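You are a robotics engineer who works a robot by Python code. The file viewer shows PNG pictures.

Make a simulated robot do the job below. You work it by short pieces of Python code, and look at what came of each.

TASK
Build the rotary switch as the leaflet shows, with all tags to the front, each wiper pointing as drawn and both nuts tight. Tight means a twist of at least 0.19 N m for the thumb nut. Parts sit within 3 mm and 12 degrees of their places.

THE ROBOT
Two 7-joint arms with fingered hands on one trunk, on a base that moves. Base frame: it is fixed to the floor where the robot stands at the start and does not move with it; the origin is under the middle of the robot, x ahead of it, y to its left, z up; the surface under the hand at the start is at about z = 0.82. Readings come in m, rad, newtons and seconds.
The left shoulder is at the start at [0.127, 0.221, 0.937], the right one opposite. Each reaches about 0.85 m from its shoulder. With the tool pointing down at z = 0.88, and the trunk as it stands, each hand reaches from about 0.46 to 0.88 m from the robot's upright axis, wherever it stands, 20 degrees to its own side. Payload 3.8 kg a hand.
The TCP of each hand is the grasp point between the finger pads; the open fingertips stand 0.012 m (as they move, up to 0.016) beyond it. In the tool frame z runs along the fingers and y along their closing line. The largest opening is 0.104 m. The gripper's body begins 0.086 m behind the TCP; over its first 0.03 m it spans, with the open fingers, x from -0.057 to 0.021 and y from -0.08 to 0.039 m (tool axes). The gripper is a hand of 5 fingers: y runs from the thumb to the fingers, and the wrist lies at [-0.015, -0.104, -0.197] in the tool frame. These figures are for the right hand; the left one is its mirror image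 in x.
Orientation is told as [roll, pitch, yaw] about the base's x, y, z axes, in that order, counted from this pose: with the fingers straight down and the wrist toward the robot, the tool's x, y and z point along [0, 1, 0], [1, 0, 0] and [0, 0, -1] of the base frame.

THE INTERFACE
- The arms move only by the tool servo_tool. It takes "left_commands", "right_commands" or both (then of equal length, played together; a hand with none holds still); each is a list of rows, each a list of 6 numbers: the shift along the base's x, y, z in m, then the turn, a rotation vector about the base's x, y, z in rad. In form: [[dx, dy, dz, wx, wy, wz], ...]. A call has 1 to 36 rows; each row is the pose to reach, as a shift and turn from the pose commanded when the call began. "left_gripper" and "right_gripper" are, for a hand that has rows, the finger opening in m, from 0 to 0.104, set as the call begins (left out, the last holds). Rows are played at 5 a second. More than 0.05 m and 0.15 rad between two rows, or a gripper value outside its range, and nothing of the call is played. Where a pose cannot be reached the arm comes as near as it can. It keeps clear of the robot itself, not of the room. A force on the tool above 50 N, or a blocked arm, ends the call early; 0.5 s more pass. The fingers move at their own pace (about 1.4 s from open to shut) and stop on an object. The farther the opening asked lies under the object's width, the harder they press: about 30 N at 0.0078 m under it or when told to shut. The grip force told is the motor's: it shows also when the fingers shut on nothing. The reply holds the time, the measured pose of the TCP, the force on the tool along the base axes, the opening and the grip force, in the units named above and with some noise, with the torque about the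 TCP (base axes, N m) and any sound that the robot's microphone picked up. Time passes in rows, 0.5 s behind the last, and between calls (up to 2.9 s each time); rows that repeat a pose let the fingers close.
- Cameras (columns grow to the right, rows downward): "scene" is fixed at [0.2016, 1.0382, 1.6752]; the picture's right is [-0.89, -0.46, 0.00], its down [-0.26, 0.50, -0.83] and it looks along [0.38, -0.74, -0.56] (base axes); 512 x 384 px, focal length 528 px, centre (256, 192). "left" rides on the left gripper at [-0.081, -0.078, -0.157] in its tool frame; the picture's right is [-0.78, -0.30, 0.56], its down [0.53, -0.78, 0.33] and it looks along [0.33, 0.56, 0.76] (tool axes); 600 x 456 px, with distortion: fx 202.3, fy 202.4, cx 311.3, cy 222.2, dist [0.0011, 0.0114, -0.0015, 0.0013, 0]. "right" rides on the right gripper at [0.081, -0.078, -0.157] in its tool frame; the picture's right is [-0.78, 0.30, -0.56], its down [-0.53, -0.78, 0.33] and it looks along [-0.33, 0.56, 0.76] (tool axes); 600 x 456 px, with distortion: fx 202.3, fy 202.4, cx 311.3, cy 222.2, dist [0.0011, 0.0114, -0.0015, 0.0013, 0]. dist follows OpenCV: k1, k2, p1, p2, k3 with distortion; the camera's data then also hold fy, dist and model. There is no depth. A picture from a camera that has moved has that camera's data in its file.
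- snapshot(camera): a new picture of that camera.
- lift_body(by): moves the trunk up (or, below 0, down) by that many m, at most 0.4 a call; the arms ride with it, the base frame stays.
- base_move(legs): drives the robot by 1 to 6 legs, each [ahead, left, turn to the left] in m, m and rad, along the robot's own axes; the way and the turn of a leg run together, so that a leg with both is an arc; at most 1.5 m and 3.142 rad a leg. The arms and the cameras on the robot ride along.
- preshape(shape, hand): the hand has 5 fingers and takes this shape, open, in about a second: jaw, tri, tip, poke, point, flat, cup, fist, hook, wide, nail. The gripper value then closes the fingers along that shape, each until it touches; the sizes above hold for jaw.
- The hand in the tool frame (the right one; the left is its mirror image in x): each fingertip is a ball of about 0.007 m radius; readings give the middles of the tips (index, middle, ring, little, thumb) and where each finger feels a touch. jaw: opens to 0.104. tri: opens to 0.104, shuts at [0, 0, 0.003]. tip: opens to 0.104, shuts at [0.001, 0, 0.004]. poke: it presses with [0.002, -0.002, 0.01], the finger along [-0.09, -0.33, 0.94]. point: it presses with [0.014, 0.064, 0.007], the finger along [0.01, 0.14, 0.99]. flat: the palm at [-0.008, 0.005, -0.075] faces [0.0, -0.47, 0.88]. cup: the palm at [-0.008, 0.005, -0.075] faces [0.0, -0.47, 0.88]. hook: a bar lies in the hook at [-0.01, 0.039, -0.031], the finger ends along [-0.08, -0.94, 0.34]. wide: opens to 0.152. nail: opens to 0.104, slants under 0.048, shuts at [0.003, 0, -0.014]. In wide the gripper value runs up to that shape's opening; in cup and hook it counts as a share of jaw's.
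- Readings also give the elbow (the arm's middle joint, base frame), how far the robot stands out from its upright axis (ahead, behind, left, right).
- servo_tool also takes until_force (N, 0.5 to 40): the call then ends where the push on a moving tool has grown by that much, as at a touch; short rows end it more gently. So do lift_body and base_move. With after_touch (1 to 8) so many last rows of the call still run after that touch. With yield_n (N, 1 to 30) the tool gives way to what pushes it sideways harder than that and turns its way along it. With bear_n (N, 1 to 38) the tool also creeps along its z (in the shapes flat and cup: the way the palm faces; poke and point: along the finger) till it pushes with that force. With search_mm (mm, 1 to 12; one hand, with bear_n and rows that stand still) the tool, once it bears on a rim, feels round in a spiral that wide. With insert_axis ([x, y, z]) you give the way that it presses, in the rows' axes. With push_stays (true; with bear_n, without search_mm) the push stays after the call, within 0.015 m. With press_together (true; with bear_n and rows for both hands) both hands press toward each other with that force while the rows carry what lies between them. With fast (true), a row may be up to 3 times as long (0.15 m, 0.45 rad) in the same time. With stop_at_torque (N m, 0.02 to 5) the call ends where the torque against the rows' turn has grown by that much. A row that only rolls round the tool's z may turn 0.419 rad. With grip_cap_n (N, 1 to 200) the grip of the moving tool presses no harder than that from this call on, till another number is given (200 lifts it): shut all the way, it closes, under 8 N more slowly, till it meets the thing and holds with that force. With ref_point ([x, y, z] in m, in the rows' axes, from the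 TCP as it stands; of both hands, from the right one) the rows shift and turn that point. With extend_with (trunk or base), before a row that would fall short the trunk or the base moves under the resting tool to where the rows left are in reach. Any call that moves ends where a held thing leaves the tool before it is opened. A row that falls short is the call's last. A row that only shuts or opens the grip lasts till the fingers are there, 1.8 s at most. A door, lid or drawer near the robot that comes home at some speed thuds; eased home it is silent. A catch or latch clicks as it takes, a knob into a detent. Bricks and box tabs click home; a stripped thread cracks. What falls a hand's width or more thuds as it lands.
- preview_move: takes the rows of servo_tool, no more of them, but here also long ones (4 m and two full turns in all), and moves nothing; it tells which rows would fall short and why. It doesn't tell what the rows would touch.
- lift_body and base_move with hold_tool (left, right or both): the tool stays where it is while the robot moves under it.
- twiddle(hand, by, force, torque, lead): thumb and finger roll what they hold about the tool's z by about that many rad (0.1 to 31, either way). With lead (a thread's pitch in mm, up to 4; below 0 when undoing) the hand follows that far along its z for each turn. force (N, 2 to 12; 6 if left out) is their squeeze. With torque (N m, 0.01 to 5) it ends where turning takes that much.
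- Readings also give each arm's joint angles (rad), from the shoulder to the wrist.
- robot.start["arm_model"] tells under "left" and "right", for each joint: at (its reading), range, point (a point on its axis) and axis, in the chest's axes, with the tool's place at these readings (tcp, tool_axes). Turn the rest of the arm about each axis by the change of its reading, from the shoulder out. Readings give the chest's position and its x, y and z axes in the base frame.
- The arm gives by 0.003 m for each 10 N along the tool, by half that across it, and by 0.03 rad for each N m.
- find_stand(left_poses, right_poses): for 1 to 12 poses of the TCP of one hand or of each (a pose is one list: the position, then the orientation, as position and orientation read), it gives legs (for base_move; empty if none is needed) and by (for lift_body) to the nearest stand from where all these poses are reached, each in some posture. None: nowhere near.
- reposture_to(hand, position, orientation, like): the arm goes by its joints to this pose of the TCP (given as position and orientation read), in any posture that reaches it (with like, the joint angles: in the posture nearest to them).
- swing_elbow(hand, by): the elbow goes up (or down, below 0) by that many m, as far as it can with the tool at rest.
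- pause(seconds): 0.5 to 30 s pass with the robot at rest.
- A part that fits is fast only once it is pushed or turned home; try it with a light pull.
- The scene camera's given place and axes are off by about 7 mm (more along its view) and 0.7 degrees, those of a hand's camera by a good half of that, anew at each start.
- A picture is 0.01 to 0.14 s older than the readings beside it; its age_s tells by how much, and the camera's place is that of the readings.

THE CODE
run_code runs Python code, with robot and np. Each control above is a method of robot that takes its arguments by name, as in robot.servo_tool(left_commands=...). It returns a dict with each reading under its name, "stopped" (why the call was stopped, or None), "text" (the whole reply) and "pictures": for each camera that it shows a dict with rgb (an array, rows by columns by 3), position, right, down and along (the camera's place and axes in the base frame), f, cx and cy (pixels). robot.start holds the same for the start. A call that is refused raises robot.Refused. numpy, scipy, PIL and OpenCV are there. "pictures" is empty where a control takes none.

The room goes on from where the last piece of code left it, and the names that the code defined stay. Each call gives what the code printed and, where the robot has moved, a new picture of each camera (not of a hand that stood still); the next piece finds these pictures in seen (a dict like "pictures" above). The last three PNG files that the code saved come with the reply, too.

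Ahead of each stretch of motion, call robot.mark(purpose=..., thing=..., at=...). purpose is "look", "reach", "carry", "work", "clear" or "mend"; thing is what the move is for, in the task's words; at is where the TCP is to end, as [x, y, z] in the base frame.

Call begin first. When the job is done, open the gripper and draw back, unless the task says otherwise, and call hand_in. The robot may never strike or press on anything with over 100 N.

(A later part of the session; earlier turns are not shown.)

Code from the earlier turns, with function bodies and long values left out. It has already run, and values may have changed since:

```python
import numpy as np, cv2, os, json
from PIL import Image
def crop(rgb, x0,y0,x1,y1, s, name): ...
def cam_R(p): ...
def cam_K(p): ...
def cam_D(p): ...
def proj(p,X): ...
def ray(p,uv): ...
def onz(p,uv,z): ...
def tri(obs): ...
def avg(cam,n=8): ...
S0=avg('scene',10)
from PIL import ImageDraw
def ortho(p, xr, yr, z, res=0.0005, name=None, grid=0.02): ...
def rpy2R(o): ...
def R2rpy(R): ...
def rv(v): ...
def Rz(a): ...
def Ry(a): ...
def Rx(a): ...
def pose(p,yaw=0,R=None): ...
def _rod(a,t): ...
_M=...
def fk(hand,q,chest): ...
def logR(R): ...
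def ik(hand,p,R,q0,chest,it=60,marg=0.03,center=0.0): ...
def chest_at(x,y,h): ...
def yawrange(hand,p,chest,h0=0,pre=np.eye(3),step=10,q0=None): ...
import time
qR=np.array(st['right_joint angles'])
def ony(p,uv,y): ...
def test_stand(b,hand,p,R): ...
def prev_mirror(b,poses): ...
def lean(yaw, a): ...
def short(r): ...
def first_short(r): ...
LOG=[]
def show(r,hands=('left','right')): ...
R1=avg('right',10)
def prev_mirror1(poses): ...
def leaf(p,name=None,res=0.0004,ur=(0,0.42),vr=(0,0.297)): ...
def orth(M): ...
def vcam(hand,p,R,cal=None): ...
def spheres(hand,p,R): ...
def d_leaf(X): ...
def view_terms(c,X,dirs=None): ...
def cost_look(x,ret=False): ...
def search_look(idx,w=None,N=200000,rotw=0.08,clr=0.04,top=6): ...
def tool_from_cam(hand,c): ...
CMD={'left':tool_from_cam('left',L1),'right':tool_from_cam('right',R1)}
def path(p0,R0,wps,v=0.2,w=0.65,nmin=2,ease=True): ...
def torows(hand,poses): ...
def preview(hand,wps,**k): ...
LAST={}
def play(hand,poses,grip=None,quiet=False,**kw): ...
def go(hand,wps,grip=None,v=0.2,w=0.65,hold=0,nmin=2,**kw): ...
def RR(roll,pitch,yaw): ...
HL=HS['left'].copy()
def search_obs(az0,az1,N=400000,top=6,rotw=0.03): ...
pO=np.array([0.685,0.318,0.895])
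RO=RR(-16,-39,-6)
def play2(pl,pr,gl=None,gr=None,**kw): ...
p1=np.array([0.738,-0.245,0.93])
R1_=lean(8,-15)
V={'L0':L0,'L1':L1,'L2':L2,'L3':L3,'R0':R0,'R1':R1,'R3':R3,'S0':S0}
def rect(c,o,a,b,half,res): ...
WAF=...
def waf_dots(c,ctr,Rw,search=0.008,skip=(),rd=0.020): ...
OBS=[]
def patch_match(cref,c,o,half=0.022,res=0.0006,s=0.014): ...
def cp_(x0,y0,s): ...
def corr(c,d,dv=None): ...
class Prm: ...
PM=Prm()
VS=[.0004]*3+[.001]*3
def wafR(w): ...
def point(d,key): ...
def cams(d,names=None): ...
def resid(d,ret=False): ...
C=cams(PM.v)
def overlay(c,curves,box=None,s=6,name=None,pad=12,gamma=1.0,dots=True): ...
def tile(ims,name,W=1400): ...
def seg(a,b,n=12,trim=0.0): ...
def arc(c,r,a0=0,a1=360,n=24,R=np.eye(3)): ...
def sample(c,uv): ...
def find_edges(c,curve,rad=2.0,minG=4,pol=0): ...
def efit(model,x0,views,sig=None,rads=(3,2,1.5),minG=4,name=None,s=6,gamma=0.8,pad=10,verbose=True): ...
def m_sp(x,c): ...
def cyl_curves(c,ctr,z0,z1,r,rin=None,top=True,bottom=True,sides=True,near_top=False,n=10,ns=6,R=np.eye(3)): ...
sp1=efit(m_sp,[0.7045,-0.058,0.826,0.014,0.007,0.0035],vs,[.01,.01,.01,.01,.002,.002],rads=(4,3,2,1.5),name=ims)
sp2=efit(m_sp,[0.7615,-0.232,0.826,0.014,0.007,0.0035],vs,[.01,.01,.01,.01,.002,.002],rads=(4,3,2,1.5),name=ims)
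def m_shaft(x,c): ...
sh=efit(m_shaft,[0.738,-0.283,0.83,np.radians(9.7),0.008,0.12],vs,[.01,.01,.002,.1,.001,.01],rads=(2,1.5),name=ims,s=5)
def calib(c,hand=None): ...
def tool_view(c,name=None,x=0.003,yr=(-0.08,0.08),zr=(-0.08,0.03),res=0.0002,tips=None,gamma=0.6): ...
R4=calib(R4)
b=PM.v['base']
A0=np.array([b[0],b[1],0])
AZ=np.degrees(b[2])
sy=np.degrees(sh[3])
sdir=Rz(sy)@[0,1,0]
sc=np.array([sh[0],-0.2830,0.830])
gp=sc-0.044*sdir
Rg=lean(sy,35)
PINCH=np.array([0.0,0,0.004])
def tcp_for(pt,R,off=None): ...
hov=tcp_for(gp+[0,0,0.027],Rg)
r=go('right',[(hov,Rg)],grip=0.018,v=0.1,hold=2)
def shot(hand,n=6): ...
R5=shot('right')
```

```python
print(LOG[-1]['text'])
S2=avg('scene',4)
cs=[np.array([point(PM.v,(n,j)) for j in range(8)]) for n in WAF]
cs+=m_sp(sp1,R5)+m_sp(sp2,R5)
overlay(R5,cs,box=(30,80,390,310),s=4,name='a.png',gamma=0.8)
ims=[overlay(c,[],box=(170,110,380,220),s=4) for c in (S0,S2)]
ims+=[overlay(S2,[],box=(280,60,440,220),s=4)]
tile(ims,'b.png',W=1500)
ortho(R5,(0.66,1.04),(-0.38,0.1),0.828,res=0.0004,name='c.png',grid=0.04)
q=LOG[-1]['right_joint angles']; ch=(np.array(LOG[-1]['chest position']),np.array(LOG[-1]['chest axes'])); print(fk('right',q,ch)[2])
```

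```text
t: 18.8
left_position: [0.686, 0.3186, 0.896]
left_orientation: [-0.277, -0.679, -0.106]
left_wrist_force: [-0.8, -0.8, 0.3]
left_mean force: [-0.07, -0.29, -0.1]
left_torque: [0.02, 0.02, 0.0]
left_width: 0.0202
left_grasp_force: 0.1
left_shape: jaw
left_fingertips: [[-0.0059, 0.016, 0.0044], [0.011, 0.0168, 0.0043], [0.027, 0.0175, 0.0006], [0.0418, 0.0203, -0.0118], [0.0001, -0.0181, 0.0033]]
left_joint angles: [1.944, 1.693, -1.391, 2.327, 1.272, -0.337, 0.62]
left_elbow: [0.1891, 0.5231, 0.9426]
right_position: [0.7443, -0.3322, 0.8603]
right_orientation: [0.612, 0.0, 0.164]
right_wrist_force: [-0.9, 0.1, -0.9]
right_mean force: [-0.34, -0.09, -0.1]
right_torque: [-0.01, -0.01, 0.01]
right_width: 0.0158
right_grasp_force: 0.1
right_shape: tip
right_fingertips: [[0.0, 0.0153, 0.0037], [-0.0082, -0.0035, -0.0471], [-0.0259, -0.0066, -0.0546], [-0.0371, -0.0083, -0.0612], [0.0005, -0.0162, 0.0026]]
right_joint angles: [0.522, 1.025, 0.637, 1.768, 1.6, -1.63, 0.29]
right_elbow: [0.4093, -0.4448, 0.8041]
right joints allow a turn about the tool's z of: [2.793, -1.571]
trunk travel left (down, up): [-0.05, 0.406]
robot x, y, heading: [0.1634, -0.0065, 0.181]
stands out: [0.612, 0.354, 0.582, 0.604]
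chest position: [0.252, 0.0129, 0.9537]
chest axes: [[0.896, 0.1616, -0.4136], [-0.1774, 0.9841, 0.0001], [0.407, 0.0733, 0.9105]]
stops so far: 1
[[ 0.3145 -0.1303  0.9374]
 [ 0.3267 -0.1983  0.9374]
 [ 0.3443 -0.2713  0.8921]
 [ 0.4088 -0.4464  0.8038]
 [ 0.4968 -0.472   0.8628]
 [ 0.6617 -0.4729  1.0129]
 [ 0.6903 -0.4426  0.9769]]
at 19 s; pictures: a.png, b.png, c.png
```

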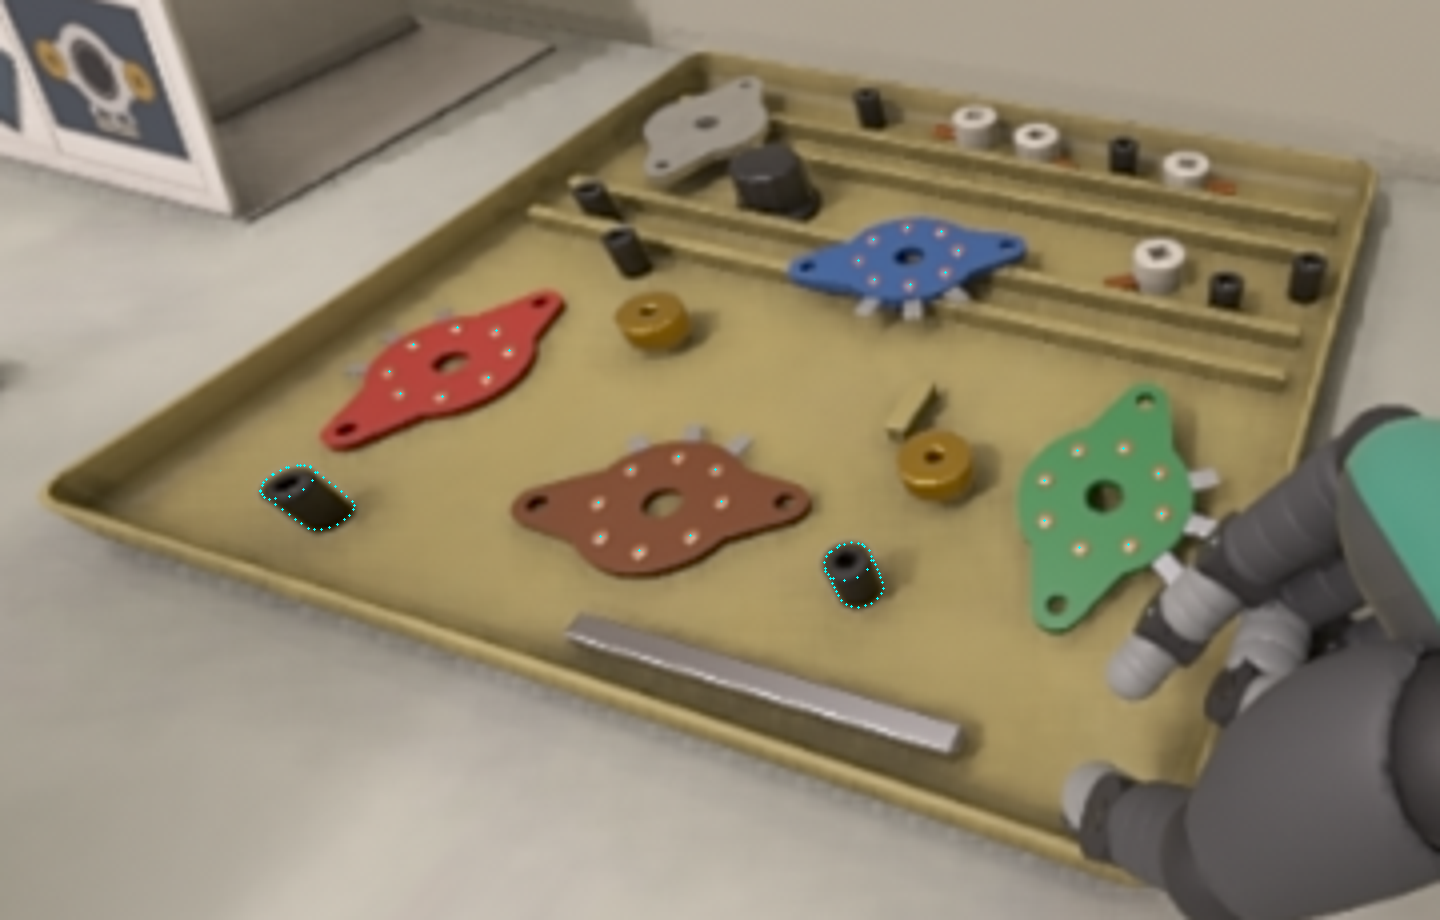

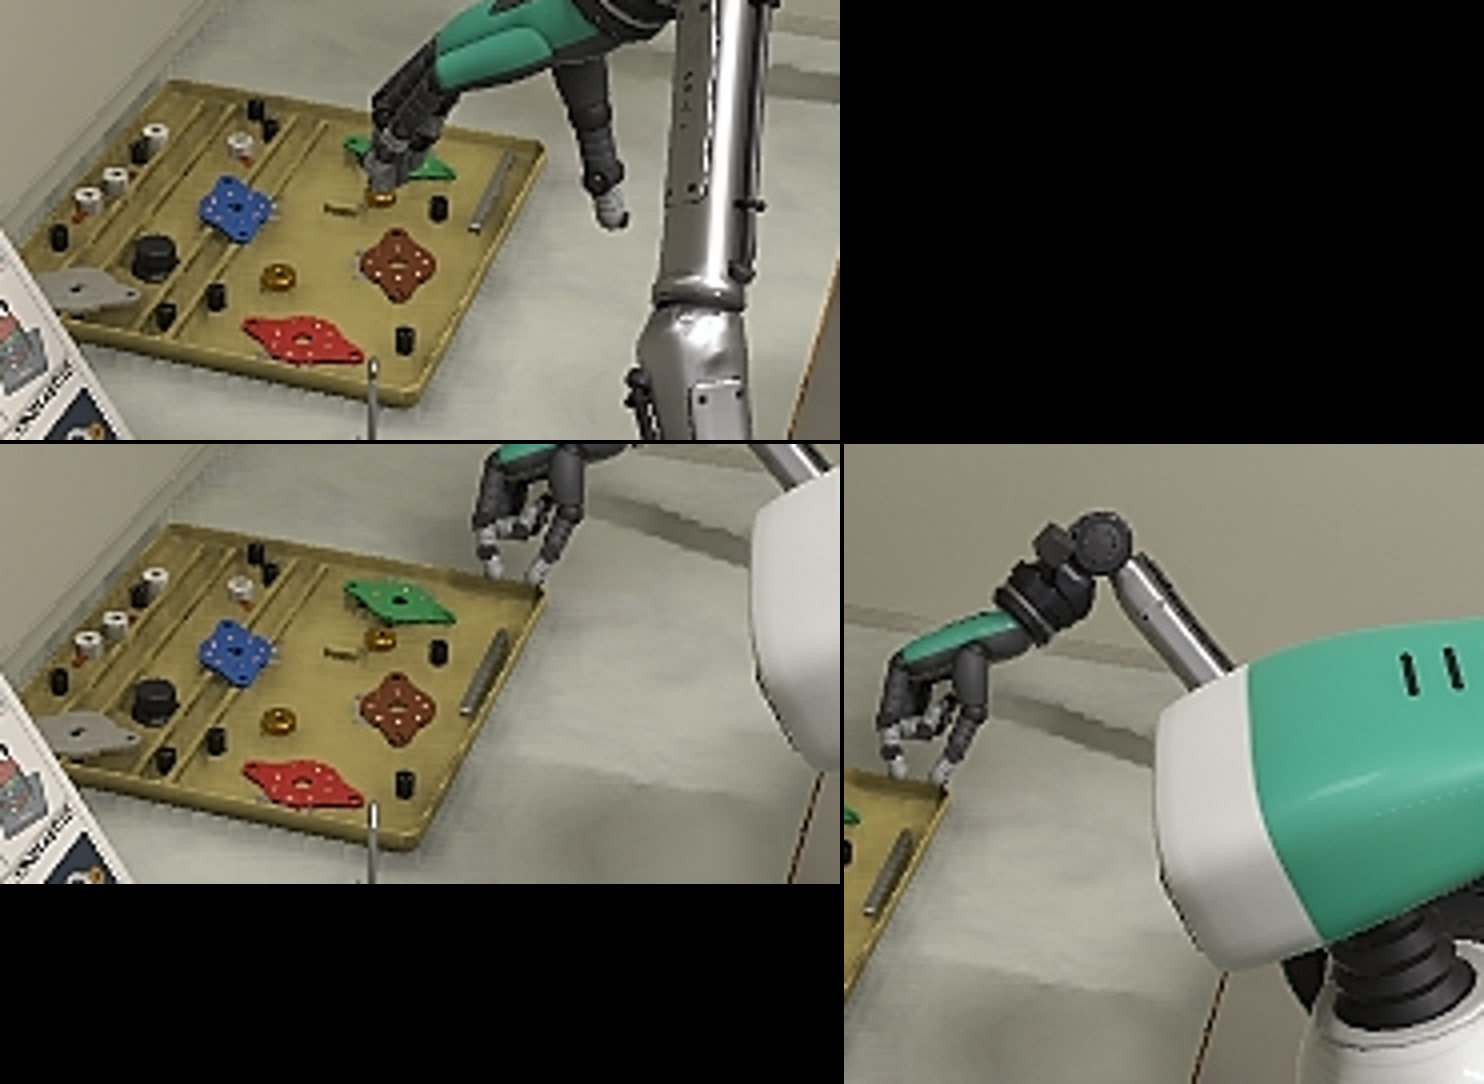

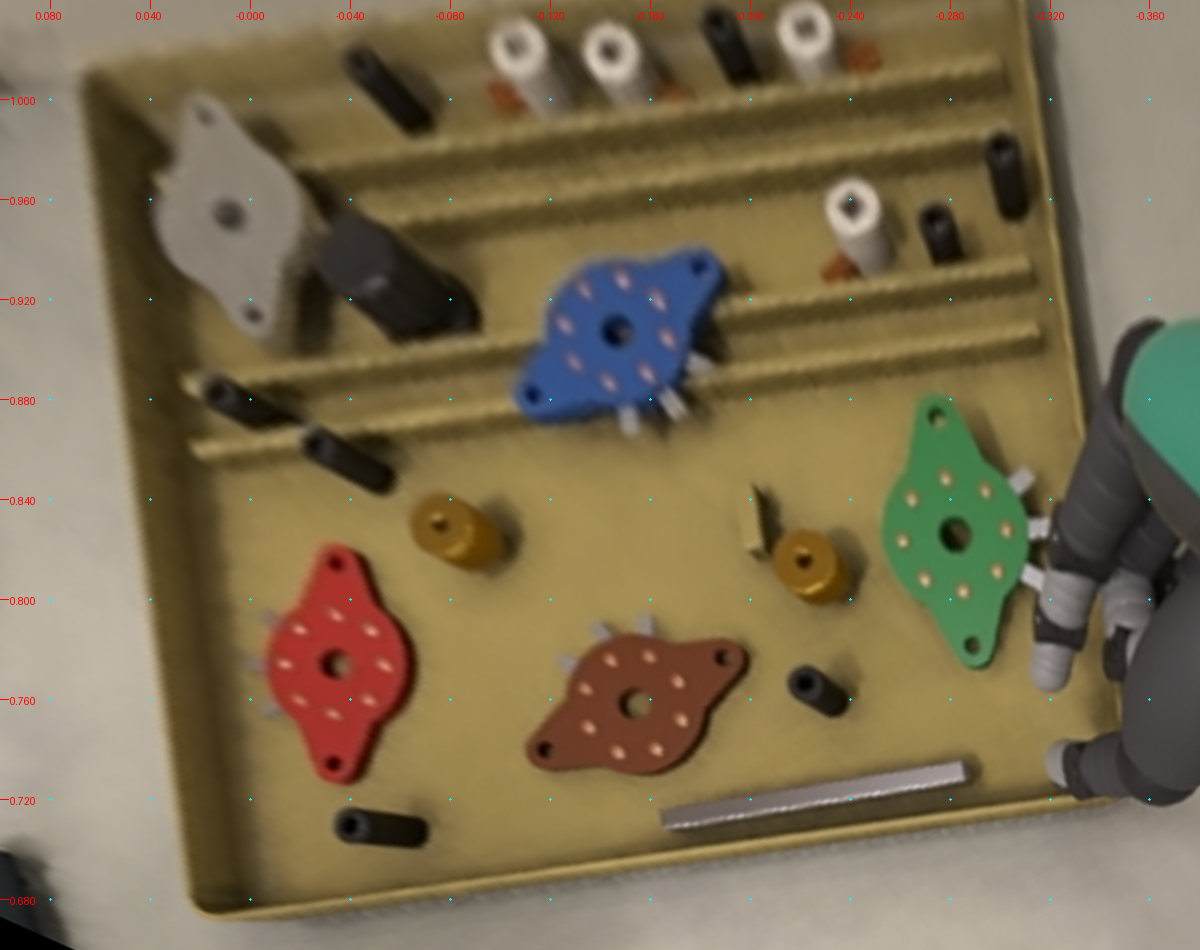

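```python
def chest_of(r): return (np.array(r['chest position']),np.array(r['chest axes']))
def follow(hand,q,poses,ch,center=0.0):
    out=[]
    for p,R in poses:
        q,e,pts=ik(hand,p,R,q,ch,it=12,marg=0.0,center=center); out.append((q,e,pts))
    return out
ch=chest_of(LOG[-1])
o=follow('right',np.array(LOG[-2]['right_joint angles']),path(p1,R1_,[(hov,Rg)],v=0.1),ch); print('pinv',o[-1][0].round(2),o[-1][2][3].round(3),'true',LOG[-1]['right_joint angles'])
o=follow('right',qR,path(*tool_from_cam('right',R1),[(p1,R1_)],v=0.1),ch); print('pinv',o[-1][0].round(2),o[-1][2][3].round(3),'true',LOG[-2]['right_joint angles'])
def nullwalk(hand,q,p,R,ch,n=60,step=0.08):
    rg=_M[hand][5]; q,_,_=ik(hand,p,R,q,ch,marg=0.0); res=[]
    for sg in (1,-1):
        qq=q.copy(); prev=None; seq=[]
        for i in range(n):
            pp,RR_,pts,axs=fk(hand,qq,ch); J=np.r_[np.cross(axs,pp-pts).T,axs.T]; v=np.linalg.svd(J)[2][-1]
            v=v*(sg if prev is None and v[1]>0 else -sg if prev is None else np.sign(v@prev)); prev=v
            q2=qq+step*v
            if (q2<rg[:,0]).any() or (q2>rg[:,1]).any(): break
            qq,e,pts=ik(hand,p,R,q2,ch,it=5,marg=0.0); seq.append((qq,pts))
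        res=seq[::-1]+res if sg==-1 else res+seq
    return res
for qq,pts in nullwalk('right',np.array(LOG[-1]['right_joint angles']),hov,Rg,ch)[::5]: print(qq.round(2),pts[3].round(2))
# shaft and rim
S2=calib(S2,'scene')
def m_shaft2(x,c):
    ctr=x[:3]; R=rv([0,0,x[3]]); w=x[4]/2; Lh=x[5]/2; P_=lambda a,b,z: ctr+R@np.array([a,b,z])
    return [seg(P_(w,Lh*.9,w),P_(w,-Lh*.9,w),20),seg(P_(-w+.0003,Lh*.9,w-.0003),P_(-w+.0003,-Lh*.9,w-.0003),20)+[0,0,0]][:1]+[seg(P_(-w,Lh,w),P_(w,Lh,w),4,0.25),seg(P_(-w,-Lh,w),P_(w,-Lh,w),4,0.25)]
ims=[]
sh2=efit(m_shaft2,[0.7205,-0.2275,0.830,np.radians(9),0.008,0.12],[R5],[.01,.01,0,.1,0,.002],rads=(3,2,1.5),name=ims,s=9)
def m_rim(x,c):
    R=rv([0,0,x[2]]); o=np.array([x[0],-0.22,x[1]]); P_=lambda a,b,z:o+R@np.array([a,b,z])
    return [seg(P_(0,0.17,0),P_(0,-0.07,0),30)]
rim=efit(m_rim,[0.7045,0.84,np.radians(8.5)],[C['R0'],C['R1'],C['R3'],C['L0'],R5],[.01,.01,.1],rads=(2,1.5),name=ims,s=3)
tile(ims,'a.png')
```

```text
pinv [ 0.53  1.02  0.63  1.78  1.59 -1.63  0.3 ] [ 0.41  -0.445  0.803] true [0.522, 1.025, 0.637, 1.768, 1.6, -1.63, 0.29]
pinv [ 0.41  1.97  0.47  2.12  1.54 -1.37  0.66] [ 0.402 -0.453  1.062] true [0.417, 1.957, 0.463, 2.117, 1.545, -1.374, 0.651]
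[ 0.89  0.69  0.64  1.78  1.24 -1.99  0.24] [ 0.48 -0.37  0.76]
[ 0.7   0.88  0.61  1.78  1.45 -1.78  0.29] [ 0.44 -0.42  0.78]
[ 0.42  1.09  0.66  1.78  1.67 -1.55  0.29] [ 0.4  -0.46  0.82]
[ 0.14  1.22  0.8   1.78  1.81 -1.4   0.27] [ 0.37 -0.48  0.85]
[-0.16  1.29  1.    1.78  1.92 -1.3   0.23] [ 0.36 -0.48  0.88]
[-0.46  1.33  1.23  1.78  2.   -1.23  0.2 ] [ 0.35 -0.49  0.9 ]
[-0.76  1.35  1.47  1.78  2.07 -1.17  0.17] [ 0.35 -0.49  0.92]
[-1.06  1.35  1.72  1.78  2.14 -1.12  0.14] [ 0.34 -0.49  0.94]
[ 720.1 -228.7  830.   160.9    8.   119.1] +- [0.1 0.2 0.  4.2 0.  0.3] rms 0.14
[703.9 840.7 138.3] +- [0.1 0.4 0.5] rms 0.2
at 19 s; pictures: a.png
```

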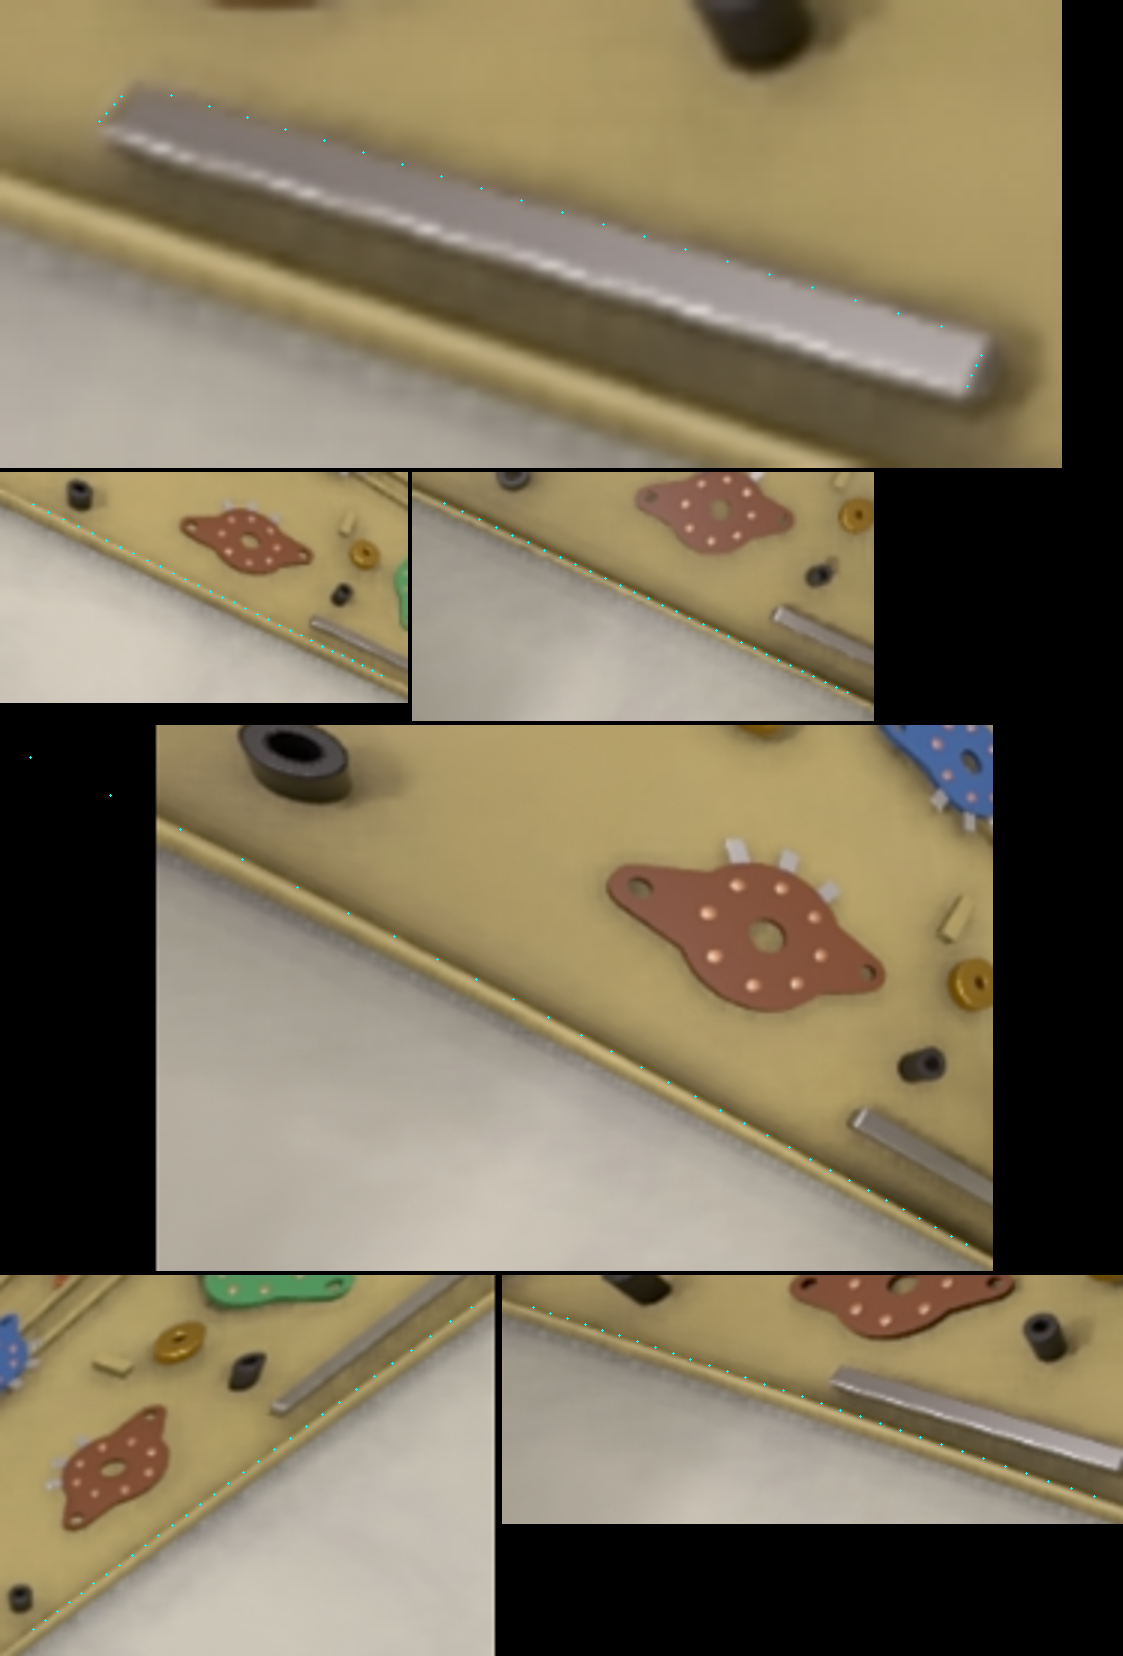

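```python
tn=np.array([1,0.152,0]); tn/=np.linalg.norm(tn); t0_=0.42*tn[0]
def d_table(X):
    a=t0_-X@tn; z=X[:,2]; dz=np.maximum(z-0.822,0)+np.maximum(0.785-z,0)
    return np.hypot(np.maximum(a,0),dz)
def arm_clear(pts):
    d1=d_table(seg(pts[1],pts[3],8)).min()-0.05; d2=d_table(pts[3:4]).min()-0.065; d3=d_table(seg(pts[4],pts[5],8)).min()-0.035; d4=d_table(seg(pts[3],pts[4],5)).min()-0.045
    return min(d1,d2,d3,d4)
def sim(hand,q,start,wps,ch=None,v=0.2,verbose=True):
    ch=chest_of(LOG[-1]) if ch is None else ch; rg=_M[hand][5]; res=[]
    for wp in wps:
        o=follow(hand,q,path(*start,[wp],v=v),ch); q=o[-1][0]; start=wp
        cl=min(arm_clear(x[2]) for x in o); mg=min(np.minimum(x[0]-rg[:,0],rg[:,1]-x[0]).min() for x in o); e=max(x[1] for x in o)
        res.append((cl,mg,e))
        if verbose: print('   ',np.round(wp[0],3),'q',q.round(2),'elbow',o[-1][2][3].round(2),'clear %.3f limit %.2f err %.4f'%(cl,mg,e))
    return q,np.array(res)
sy=np.degrees(sh2[3]); sdir=Rz(sy)@[0,1,0]; sn=Rz(sy)@[1,0,0]; sc=sh2[:3].copy(); gp=sc-0.045*sdir; print(gp)
qnow=np.array(LOG[-1]['right_joint angles']); NW=nullwalk('right',qnow,hov,Rg,ch)
print('now clear',arm_clear(fk('right',qnow,ch)[2]))
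for ez_ in (0.86,0.89,0.92):
    qq,pts=min(NW,key=lambda x:abs(x[1][3,2]-ez_))
    for a in (35,20):
        print('elbow',pts[3].round(2),'lean',a)
        sim('right',qq,(hov,Rg),[(gp+[0.012,0,0.006],lean(sy,a)),(gp+[0,0.05,0.16],lean(sy,-10)),(A0+[0,0,1.0],lean(AZ+90,a-90)),(A0+[0,0,0.94],lean(AZ+90,a-90)),(np.array([0.76,-0.15,0.9]),lean(27,0))])
```

```text
[ 0.7273 -0.2731  0.83  ]
now clear -0.014541503170056938
elbow [ 0.37 -0.48  0.86] lean 35
    [ 0.739 -0.273  0.836] q [ 0.04  1.2   0.78  1.95  1.76 -1.26  0.39] elbow [ 0.36 -0.48  0.85] clear 0.029 limit 0.56 err 0.0000
    [ 0.727 -0.223  0.99 ] q [ 0.14  1.93  0.93  2.    1.64 -1.54  0.63] elbow [ 0.43 -0.45  1.05] clear 0.037 limit 0.46 err 0.0000
    [0.635 0.15  1.   ] q [-0.15  2.47  1.27  2.19  1.61 -0.55 -0.25] elbow [ 0.5  -0.33  1.14] clear 0.118 limit 0.09 err 0.0000
    [0.635 0.15  0.94 ] q [-0.21  2.49  1.18  2.3   1.24 -0.5   0.04] elbow [ 0.51 -0.32  1.13] clear 0.118 limit 0.08 err 0.0000
    [ 0.76 -0.15  0.9 ] q [-0.13  1.92  0.93  2.02  1.71 -1.15  0.47] elbow [ 0.45 -0.45  1.03] clear 0.118 limit 0.10 err 0.0001
elbow [ 0.37 -0.48  0.86] lean 20
    [ 0.739 -0.273  0.836] q [ 0.01  1.3   0.81  2.05  1.58 -1.3   0.45] elbow [ 0.37 -0.48  0.88] clear 0.043 limit 0.46 err 0.0000
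    [ 0.727 -0.223  0.99 ] q [ 0.13  1.93  0.94  2.    1.63 -1.55  0.63] elbow [ 0.43 -0.45  1.05] clear 0.061 limit 0.43 err 0.0000
    [0.635 0.15  1.   ] q [-0.09  2.47  1.18  2.35  0.92 -0.52  0.26] elbow [ 0.48 -0.33  1.14] clear 0.118 limit 0.07 err 0.0000
    [0.635 0.15  0.94 ] q [-0.3   2.47  1.19  2.44  0.6  -0.65  0.41] elbow [ 0.52 -0.33  1.11] clear 0.118 limit 0.07 err 0.0000
    [ 0.76 -0.15  0.9 ] q [-0.18  1.91  0.98  2.02  1.7  -1.17  0.47] elbow [ 0.45 -0.45  1.03] clear 0.118 limit 0.03 err 0.0000
elbow [ 0.36 -0.49  0.89] lean 35
    [ 0.739 -0.273  0.836] q [-0.32  1.29  1.04  1.95  1.88 -1.13  0.35] elbow [ 0.35 -0.49  0.89] clear 0.057 limit 0.56 err 0.0000
    [ 0.727 -0.223  0.99 ] q [-0.17  1.88  1.28  2.    1.56 -1.65  0.63] elbow [ 0.45 -0.45  1.03] clear 0.063 limit 0.36 err 0.0000
    [0.635 0.15  1.   ] q [-0.37  2.44  1.48  2.19  1.51 -0.7  -0.26] elbow [ 0.53 -0.33  1.11] clear 0.118 limit 0.12 err 0.0000
    [0.635 0.15  0.94 ] q [-0.44  2.44  1.39  2.3   1.23 -0.66 -0.06] elbow [ 0.54 -0.33  1.09] clear 0.117 limit 0.13 err 0.0000
    [ 0.76 -0.15  0.9 ] q [-0.42  1.87  1.25  2.02  1.64 -1.24  0.48] elbow [ 0.46 -0.45  1.01] clear 0.114 limit 0.15 err 0.0001
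elbow [ 0.36 -0.49  0.89] lean 20
    [ 0.739 -0.273  0.836] q [-0.34  1.36  1.1   2.05  1.65 -1.21  0.44] elbow [ 0.36 -0.49  0.9 ] clear 0.068 limit 0.46 err 0.0000
    [ 0.727 -0.223  0.99 ] q [-0.17  1.88  1.29  2.    1.56 -1.65  0.63] elbow [ 0.45 -0.45  1.03] clear 0.080 limit 0.36 err 0.0000
    [0.635 0.15  1.   ] q [-0.32  2.41  1.38  2.35  0.97 -0.66  0.08] elbow [ 0.52 -0.34  1.11] clear 0.118 limit 0.07 err 0.0000
    [0.635 0.15  0.94 ] q [-0.48  2.42  1.34  2.44  0.67 -0.73  0.23] elbow [ 0.55 -0.33  1.08] clear 0.115 limit 0.07 err 0.0000
    [ 0.76 -0.15  0.9 ] q [-0.44  1.87  1.28  2.02  1.63 -1.25  0.48] elbow [ 0.47 -0.45  1.  ] clear 0.114 limit 0.03 err 0.0000
elbow [ 0.35 -0.49  0.92] lean 35
    [ 0.739 -0.273  0.836] q [-0.8   1.34  1.43  1.95  1.99 -1.02  0.31] elbow [ 0.34 -0.49  0.92] clear 0.083 limit 0.35 err 0.0000
    [ 0.727 -0.223  0.99 ] q [-0.58  1.88  1.74  2.    1.47 -1.76  0.62] elbow [ 0.47 -0.45  1.  ] clear 0.087 limit 0.25 err 0.0000
    [0.635 0.15  1.   ] q [-0.7   2.46  1.8   2.19  1.38 -0.94 -0.3 ] elbow [ 0.57 -0.32  1.05] clear 0.108 limit 0.11 err 0.0000
    [0.635 0.15  0.94 ] q [-0.79  2.43  1.71  2.3   1.18 -0.88 -0.19] elbow [ 0.58 -0.32  1.02] clear 0.101 limit 0.11 err 0.0000
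    [ 0.76 -0.15  0.9 ] q [-0.83  1.86  1.71  2.02  1.55 -1.35  0.48] elbow [ 0.48 -0.45  0.98] clear 0.089 limit 0.16 err 0.0001
elbow [ 0.35 -0.49  0.92] lean 20
    [ 0.739 -0.273  0.836] q [-0.81  1.38  1.51  2.05  1.72 -1.12  0.43] elbow [ 0.36 -0.49  0.93] clear 0.091 limit 0.34 err 0.0000
    [ 0.727 -0.223  0.99 ] q [-0.59  1.88  1.75  2.    1.47 -1.76  0.62] elbow [ 0.47 -0.45  1.  ] clear 0.093 limit 0.24 err 0.0000
    [0.635 0.15  1.   ] q [-0.68  2.41  1.7   2.35  0.98 -0.86 -0.12] elbow [ 0.56 -0.33  1.05] clear 0.109 limit 0.07 err 0.0000
    [0.635 0.15  0.94 ] q [-0.81  2.4   1.62  2.44  0.72 -0.88 -0.  ] elbow [ 0.58 -0.33  1.02] clear 0.099 limit 0.07 err 0.0000
    [ 0.76 -0.15  0.9 ] q [-0.84  1.86  1.72  2.02  1.55 -1.35  0.48] elbow [ 0.48 -0.45  0.98] clear 0.089 limit 0.03 err 0.0000
at 19 s; pictures: none, as the robot has not moved
```

```python
robot.mark(purpose='mend',thing='the forearm, too near the table edge',at=list(hov))
r=robot.swing_elbow(hand='right',by=0.07); LOG.append({k:v for k,v in r.items() if k!='pictures'}); show(r,('right',)); print(r['right_joint angles'],r['right_elbow']); print(r['text'][-200:])
Rg=lean(sy,35)
pt=gp+0.0015*sn; pt[2]=0.852
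robot.mark(purpose='reach',thing='the shaft',at=list(tcp_for(pt,Rg)))
r=go('right',[(tcp_for(pt,Rg),Rg)],grip=0.002,v=0.08,hold=2)
print(r['right_fingertips'],r['right_joint angles'],r['right_elbow'],r.get('right_mean force'))
def err(c,hand='right'):
    print('pose err mm',((c['tool'][0]-CMD[hand][0])*1000).round(1),'deg',np.degrees(logR(c['tool'][1]@CMD[hand][1].T)).round(2))
R6=shot('right'); err(R6)
ims=[]
sh3=efit(m_shaft2,sh2,[R6],[.01,.01,0,.1,0,.002],rads=(2,1.5))
overlay(R6,m_shaft2(sh2,R6)+m_rim(rim,R6),box=(190,170,380,320),s=7,name='a.png',gamma=0.7)
```

```text
stopped: None  t 20.2
right p [0.7447, -0.332, 0.8606] rpy [35.1  0.   9.4] F [-0.2, 0.5, 0.6] T [-0.02, -0.01, -0.02] w 0.0161 g 0.1
   stops so far : 1
[-0.049, 1.271, 0.932, 1.77, 1.887, -1.339, 0.241] [0.3669, -0.4816, 0.875]
5, 0.181]
stands out: [0.612, 0.354, 0.582, 0.605]
chest position: [0.2531, 0.0135, 0.9518]
chest axes: [[0.8948, 0.1614, -0.4162], [-0.1775, 0.9841, 0.0001], [0.4096, 0.0738, 0.9093]]
stops so far: 1
stopped: None  t 22.2
right p [0.7311, -0.2765, 0.8561] rpy [35.   0.1  8.9] F [0.1, -0.8, -0.2] T [0.03, -0.03, 0.01] w 0.0 g 29.7
   right joints allow a turn about the tool's z of : [2.967, -1.222]
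   stops so far : 1
[[0.0047, -0.0147, -0.003], [-0.009, -0.0022, -0.0537], [-0.0247, -0.0059, -0.0631], [-0.0361, -0.0064, -0.0684], [-0.0072, 0.0078, -0.0023]] [-0.059, 1.23, 0.918, 1.969, 1.81, -1.276, 0.41] [0.3605, -0.4802, 0.8606] [0.26, -0.06, -0.38]
pose err mm [ 1.2 -1.3  1.5] deg [-0.06  0.05 -0.32]
[ 720.3 -229.7  830.   166.9    8.   118.4] +- [0.1 0.3 0.  3.6 0.  0.6] rms 0.15
at 22 s; pictures: scene, right, a.png
```

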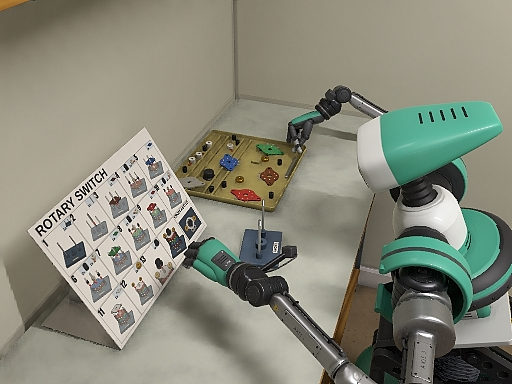

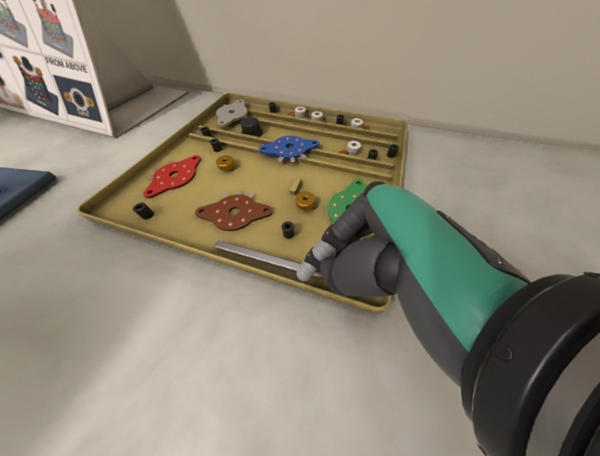

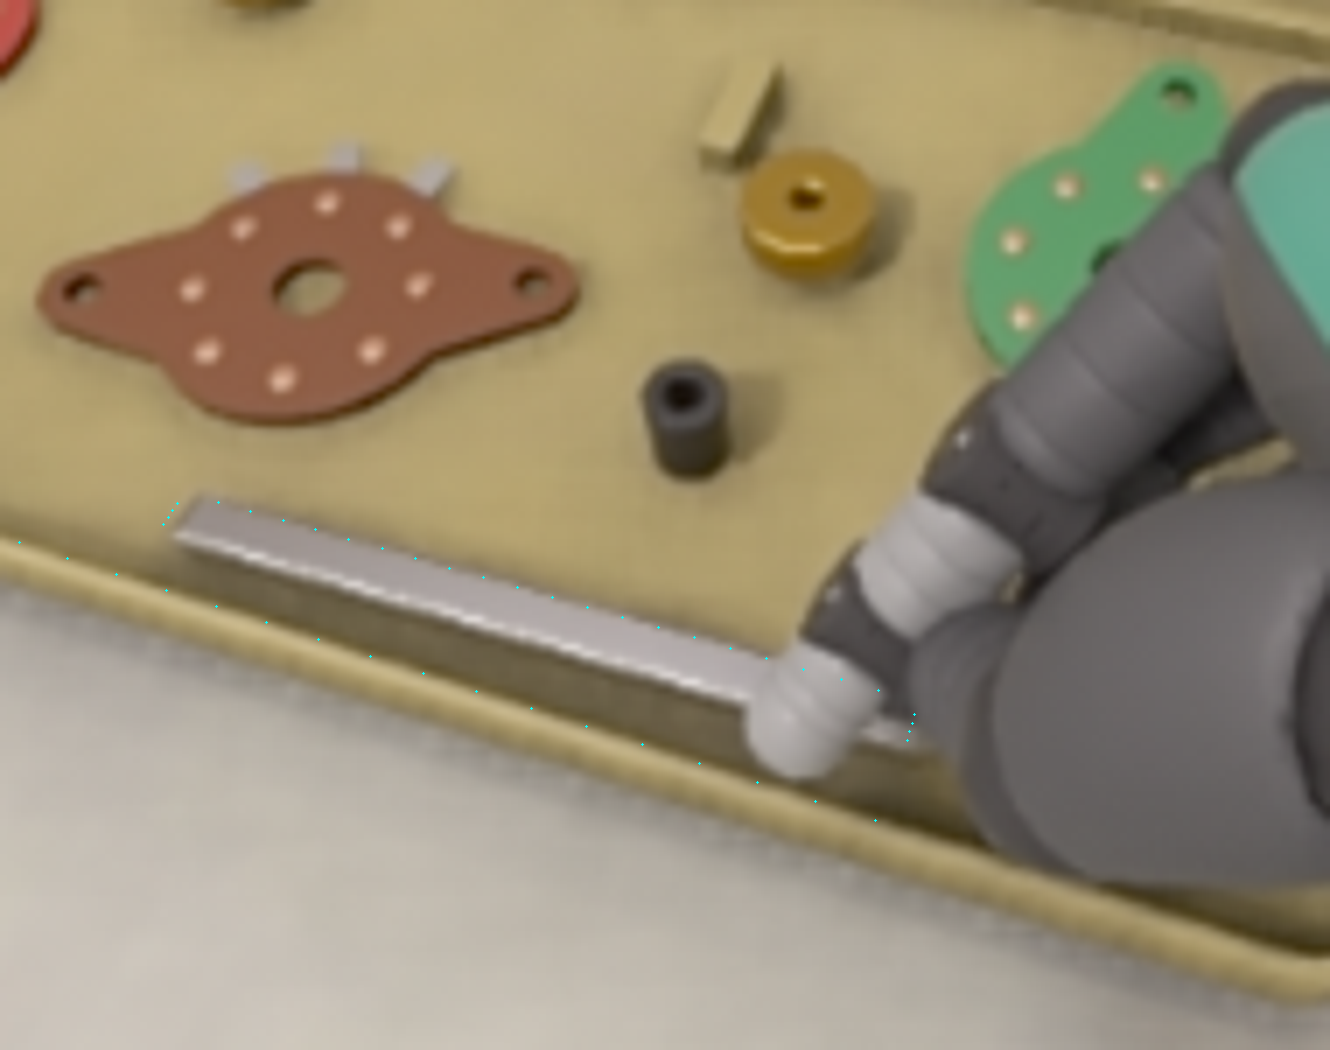

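```python
def add_view(name,c,wafers=('red','brown','blue','green'),skip={}):
    raw=c['raw'] if 'raw' in c else c
    V[name]=raw; PM.add('v_'+name,np.zeros(6),VS); n=0
    for w in wafers:
        d=waf_dots(c,PM.v[w][:3],wafR(PM.v[w]),search=0.004,skip=skip.get(w,()))
        for j,uv in d.items():
            if np.linalg.norm(uv-proj(c,point(PM.v,(w,j))))<3: OBS.append((name,(w,j),uv,0.25)); n+=1
    return n
def calib(c,hand=None):
    c=dict(c); c['hand']=hand or c['hand']; q=corr(c,PM.v['m_'+c['hand']]); q['raw']=c
    if c['hand']!='scene': q['tool']=tool_from_cam(c['hand'],c)
    return q
def uncal(c):
    d=PM.v['m_'+c['hand']]; W=rv(d[3:]).T@cam_R(c); q=dict(c); q.update(position=c['position']-W.T@d[:3],right=W[0],down=W[1],along=W[2]); q.pop('tool',None); return q
for c in (R5,R6): c['raw']=uncal(c)
print(add_view('R5',R5),add_view('R6',R6,('red','brown','blue')))
def refit():
    t0=time.time(); keys=[k for k in PM.v if isinstance(k,str) or True]; PM.solve(resid,max_nfev=8); print('t',round(time.time()-t0),PM.cost); resid(PM.v,True)
    for k in PM.v:
        if isinstance(k,str) and k not in('lab','lfpl'): print(k,(PM.v[k]*1000).round(1),'+-',(PM.sd[k]*1000).round(1) if k[0]!='v' else '')
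refit(); C=cams(PM.v)
for k in ('R5','R6'):
    efit(m_sp,sp2,[C[k]],[.01,.01,0,0,0,0],rads=(2,1.5))
    efit(lambda x,c:m_shaft2(x,c)[:2],sh2,[C[k]],[.01,.01,0,.1,0,0],rads=(3,2,1.5))
```

```text
32 24
t 6 43.260598732022764
L0 50 rms 0.11 max 0.32 ('base', 'boL')
L1 37 rms 0.11 max 0.68 ('base', 'boL')
R0 32 rms 0.1 max 0.28 ('green', 0)
R1 34 rms 0.08 max 0.25 ('green', 2)
R3 29 rms 0.1 max 0.35 ('green', 0)
L2 17 rms 0.04 max 0.1 ('lf', 6, 2)
S0 21 rms 0.09 max 0.25 ('lf', 1, 1)
L3 37 rms 0.14 max 0.55 ('base', 'stL')
R5 32 rms 0.09 max 0.25 ('blue', 2)
R6 24 rms 0.08 max 0.2 ('blue', 4)
m_left [ 0.7 -1.1  1.8 -0.7 -4.9  3.2] +- [0.7 0.8 0.7 1.5 1.4 1.5]
m_right [-0.8  1.6  5.6  2.5 -2.1 -7.5] +- [0.9 0.9 0.8 1.3 1.6 1.6]
m_scene [-0.3  0.1  1.3  7.3 -7.6  1.1] +- [5.8 5.3 4.8 3.7 4.4 5.2]
v_L0 [ 0.1  0.   0.2 -0.1 -0.2 -0.1] +- 
v_L1 [ 0.   0.1  0.2 -0.2 -0.2  0.5] +- 
v_L2 [-0.   0.  -0.4 -0.1  0.3  0. ] +- 
v_L3 [-0.1 -0.2 -0.   0.3  0.  -0.3] +- 
v_R0 [-0.3 -0.3 -0.3 -1.   0.9  0.1] +- 
v_R1 [ 0.  -0.1  0.   0.1 -0.  -0.2] +- 
v_R3 [-0.1  0.2  0.3  0.6  0.1  0.6] +- 
red [774.7 -35.2 827.7 -11.1  -1.1   0.8] +- [0.8 0.6 0.6 2.9 2.6 2.6]
brown [  758.4  -154.6   828.1 -1097.9     0.3     0.1] +- [0.9 0.6 0.5 3.5 2.7 2.8]
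blue [ 897.9 -156.3  836.  2220.2    0.9    0. ] +- [1.  0.7 0.6 4.1 2.7 2.7]
green [ 820.2 -285.1  835.  3250.3    2.5  138.7] +- [1.1 0.7 0.6 5.  9.4 9.3]
rd [19.9] +- [0.]
base [634.8 149.5 357.4 847.7 848.  944.3  40.    4.2 834.5] +- [0.6 0.5 3.1 0.7 0.8 0.7 0.2 0.1 1.7]
v_R5 [ 0.4 -0.6 -0.2 -0.1 -0.2 -1.1] +- 
v_R6 [-0.   0.9  0.2  0.5 -0.1  0.1] +- 
[ 761.1 -231.8  825.6   14.6    6.7    6.9] +- [0.1 0.1 0.  0.  0.  0. ] rms 0.17
[ 720.4 -229.9  830.   158.9    8.   119.1] +- [0.1 0.3 0.  4.1 0.  0. ] rms 0.15
[ 761.2 -231.8  825.6   14.6    6.7    6.9] +- [0.1 0.1 0.  0.  0.  0. ] rms 0.2
[ 720.1 -229.5  830.   165.3    8.   119.1] +- [0.1 0.4 0.  4.  0.  0. ] rms 0.19
at 22 s; pictures: none, as the robot has not moved
```

```python
ERRS=[]
def sync(c,hand='right',dv=None,gain=1.0):
    p,R=c['tool']
    if dv is not None: p=p+dv[:3]; R=rv(dv[3:])@R
    e=p-CMD[hand][0]; w=logR(R@CMD[hand][1].T); ERRS.append((CMD[hand][0].copy(),e,w))
    print('sync mm',(e*1000).round(1),'deg',np.degrees(w).round(2)); CMD[hand]=(CMD[hand][0]+gain*e,rv(gain*w)@CMD[hand][1])
sync(R6,dv=PM.v['v_R6'])
ZF=0.8252
sy=9.3; sdir=Rz(sy)@[0,1,0]; sn=Rz(sy)@[1,0,0]; sc=np.array([0.7202,-0.2297,ZF+0.004]); gp=sc-0.046*sdir
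Rg=lean(sy,35); TH=np.array([0.0005,-0.0162,0.0026])
th=gp-0.0063*sn
robot.mark(purpose='work',thing='the shaft, drawn in from the tray rim',at=list(tcp_for(th+0.013*sn+[0,0,0.0105],Rg,TH)))
r=go('right',[(tcp_for(th+[0,0,0.018],Rg,TH),Rg)],grip=0.018,v=0.05,hold=3,grip_cap_n=8)
print(r['right_fingertips'])
r=go('right',[(tcp_for(th+[0,0,0.008],Rg,TH),Rg)],v=0.008,until_force=1.5)
print(r['text'])
```

```text
sync mm [ 1.2 -0.5  1.7] deg [-0.03  0.05 -0.31]
stopped: None  t 23.9
right p [0.7362, -0.2759, 0.8485] rpy [35.1  0.1  9.3] F [3.2, -0.9, 1.9] T [0.0, 0.01, 0.04] w 0.0204 g 0.0
   right_touch : [None, None, None, None, [-0.0063, -0.0215, 0.0058]]
   right joints allow a turn about the tool's z of : [2.967, -1.222]
   stops so far : 1
[[0.0011, 0.0154, 0.004], [-0.0087, -0.0028, -0.0477], [-0.0253, -0.0068, -0.055], [-0.0355, -0.0085, -0.0622], [0.0, -0.0166, 0.0022]]
stopped: stopped in row 3 (right hand): the force on the tool changed by as much as was asked; the commanded pose now lies on the row's line, as far along as the tool got  t 24.9
right p [0.7367, -0.2762, 0.8484] rpy [35.1  0.1  9.3] F [2.4, 1.0, 1.6] T [0.0, 0.01, 0.02] w 0.0188 g 0.0
   right_touch : [None, None, None, None, [-0.0052, -0.0223, 0.0063]]
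   right joints allow a turn about the tool's z of : [2.967, -1.047]
   stops so far : 1
t: 24.9
left_position: [0.6866, 0.318, 0.8957]
left_orientation: [-0.277, -0.679, -0.106]
left_wrist_force: [0.1, 0.5, -0.4]
left_torque: [0.0, -0.01, 0.0]
left_width: 0.0202
left_grasp_force: 0.1
left_shape: jaw
left_fingertips: [[-0.0059, 0.016, 0.0044], [0.011, 0.0168, 0.0043], [0.027, 0.0175, 0.0006], [0.0418, 0.0203, -0.0118], [0.0001, -0.0181, 0.0033]]
left_joint angles: [1.948, 1.695, -1.386, 2.328, 1.281, -0.34, 0.616]
left_elbow: [0.1911, 0.5231, 0.9421]
right_position: [0.7367, -0.2762, 0.8484]
right_orientation: [0.612, 0.002, 0.163]
right_wrist_force: [2.4, 1.0, 1.6]
right_torque: [0.0, 0.01, 0.02]
right_width: 0.0188
right_grasp_force: 0.0
right_shape: tip
right_fingertips: [[0.0011, 0.0154, 0.004], [-0.0087, -0.0028, -0.0477], [-0.0253, -0.0068, -0.055], [-0.0355, -0.0085, -0.0622], [0.001, -0.016, 0.0018]]
right_touch: [-, -, -, -, [-0.0052, -0.0223, 0.0063]]
right_joint angles: [-0.058, 1.244, 0.885, 1.946, 1.819, -1.251, 0.38]
right_elbow: [0.3637, -0.4814, 0.8618]
right joints allow a turn about the tool's z of: [2.967, -1.047]
trunk travel left (down, up): [-0.05, 0.407]
robot x, y, heading: [0.1634, -0.0065, 0.181]
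stands out: [0.612, 0.354, 0.582, 0.565]
chest position: [0.2529, 0.0136, 0.9519]
chest axes: [[0.8949, 0.1614, -0.4161], [-0.1776, 0.9841, -0.0001], [0.4094, 0.074, 0.9093]]
stops so far: 1
stopped in row 3 (right hand): the force on the tool changed by as much as was asked; the commanded pose now lies on the row's line, as far along as the tool got
at 25 s; pictures: scene, right
```

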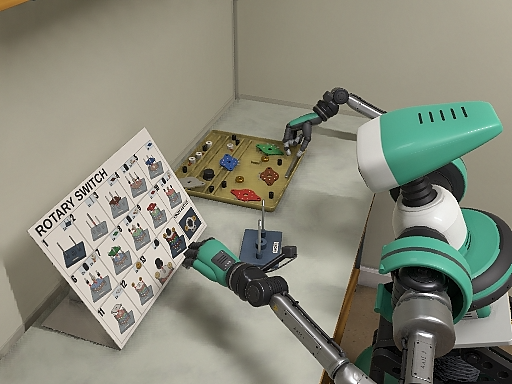

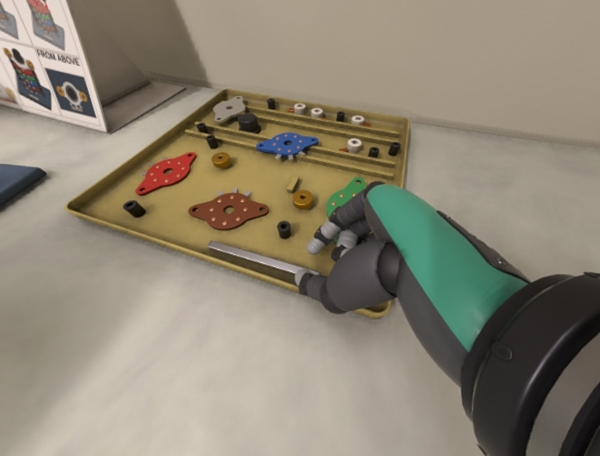

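```python
def play(hand,poses,grip=None,quiet=False,**kw):
    a={hand+'_commands':torows(hand,poses)}
    if grip is not None: a[hand+'_gripper']=float(grip)
    start=CMD[hand]
    r=robot.servo_tool(**a,**kw); LOG.append({k:v for k,v in r.items() if k!='pictures'}); LAST['r']=r
    pm=np.array(r[hand+'_position']); Rm=rpy2R(r[hand+'_orientation'])
    if r['pictures'].get(hand) is not None: pm,Rm=tool_from_cam(hand,r['pictures'][hand])
    if "row's line" in r['text']:
        pl=[start]+list(poses); best=None
        for (pa,Ra),(pb,Rb) in zip(pl[:-1],pl[1:]):
            d=np.r_[pb-pa,0.1*logR(Rb@Ra.T)]; e=np.r_[pm-pa,0.1*logR(Rm@Ra.T)]; t=np.clip(e@d/max(d@d,1e-12),0,1); dist=np.linalg.norm(e-t*d)
            if best is None or dist<best[0]: best=(dist,pa+t*(pb-pa),rv(t*logR(Rb@Ra.T))@Ra)
        CMD[hand]=best[1:]
    elif 'commanded pose is now' in r['text'] or r.get('stopped'): CMD[hand]=(pm,Rm)
    else: CMD[hand]=poses[-1]
    LAST['p']=pm; LAST['R']=Rm
    if not quiet: brief(r,hand)
    return r
def brief(r,h='right'):
    tips=np.array(r[h+'_fingertips']); t=r.get(h+'_touch')
    print('t',r['t'],'p',(LAST['p']*1000).round(1),'cmd',(CMD[h][0]*1000).round(1),'F',r.get(h+'_mean force',r[h+'_wrist_force']),'T',r[h+'_torque'],'w',r[h+'_width'],'g',r[h+'_grasp_force'],'elb',np.round(r[h+'_elbow'],2))
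    print('    idx',(tips[0]*1000).round(1),'thumb',(tips[4]*1000).round(1),'touch',t)
    tail=r['text'].split('stops so far')[-1].split('\n',1)
    if len(tail)>1: print('    >>',tail[1])
    for k in r:
        if 'sound' in k or 'heard' in k or 'microphone' in k: print('    ',k,r[k])
CMD['right']=(tcp_for(th+[0,0,0.0172],Rg,TH),Rg)
th=gp-0.004*sn
r=go('right',[(tcp_for(th+[0,0,0.018],Rg,TH),Rg)],v=0.02,hold=1)
r=go('right',[(tcp_for(th+[0,0,0.007],Rg,TH),Rg)],v=0.008,until_force=2.0)
```

```text
t 25.9 p [ 739.4 -276.5  848.4] cmd [ 740. -275.  849.] F [0.9, 0.7, 0.9] T [0.0, 0.02, -0.02] w 0.018 g 0.0 elb [ 0.37 -0.48  0.87]
    idx [ 1.1 15.4  4. ] thumb [  0.  -19.2   3.9] touch [None, None, None, None, [-0.0059, -0.0251, 0.0057]]
t 27.8 p [ 739.1 -277.6  842.9] cmd [ 740.  -275.   842.9] F [3.2, -0.7, 1.9] T [0.01, 0.04, -0.02] w 0.0188 g 0.1 elb [ 0.36 -0.48  0.87]
    idx [ 1.1 15.4  4. ] thumb [  0.2 -15.5   2.8] touch [None, None, None, None, [-0.0017, -0.0248, 0.0008]]
    >> stopped in row 7 (right hand): the force on the tool changed by as much as was asked; the commanded pose now lies on the row's line, as far along as the tool got
at 28 s; pictures: scene, right
```

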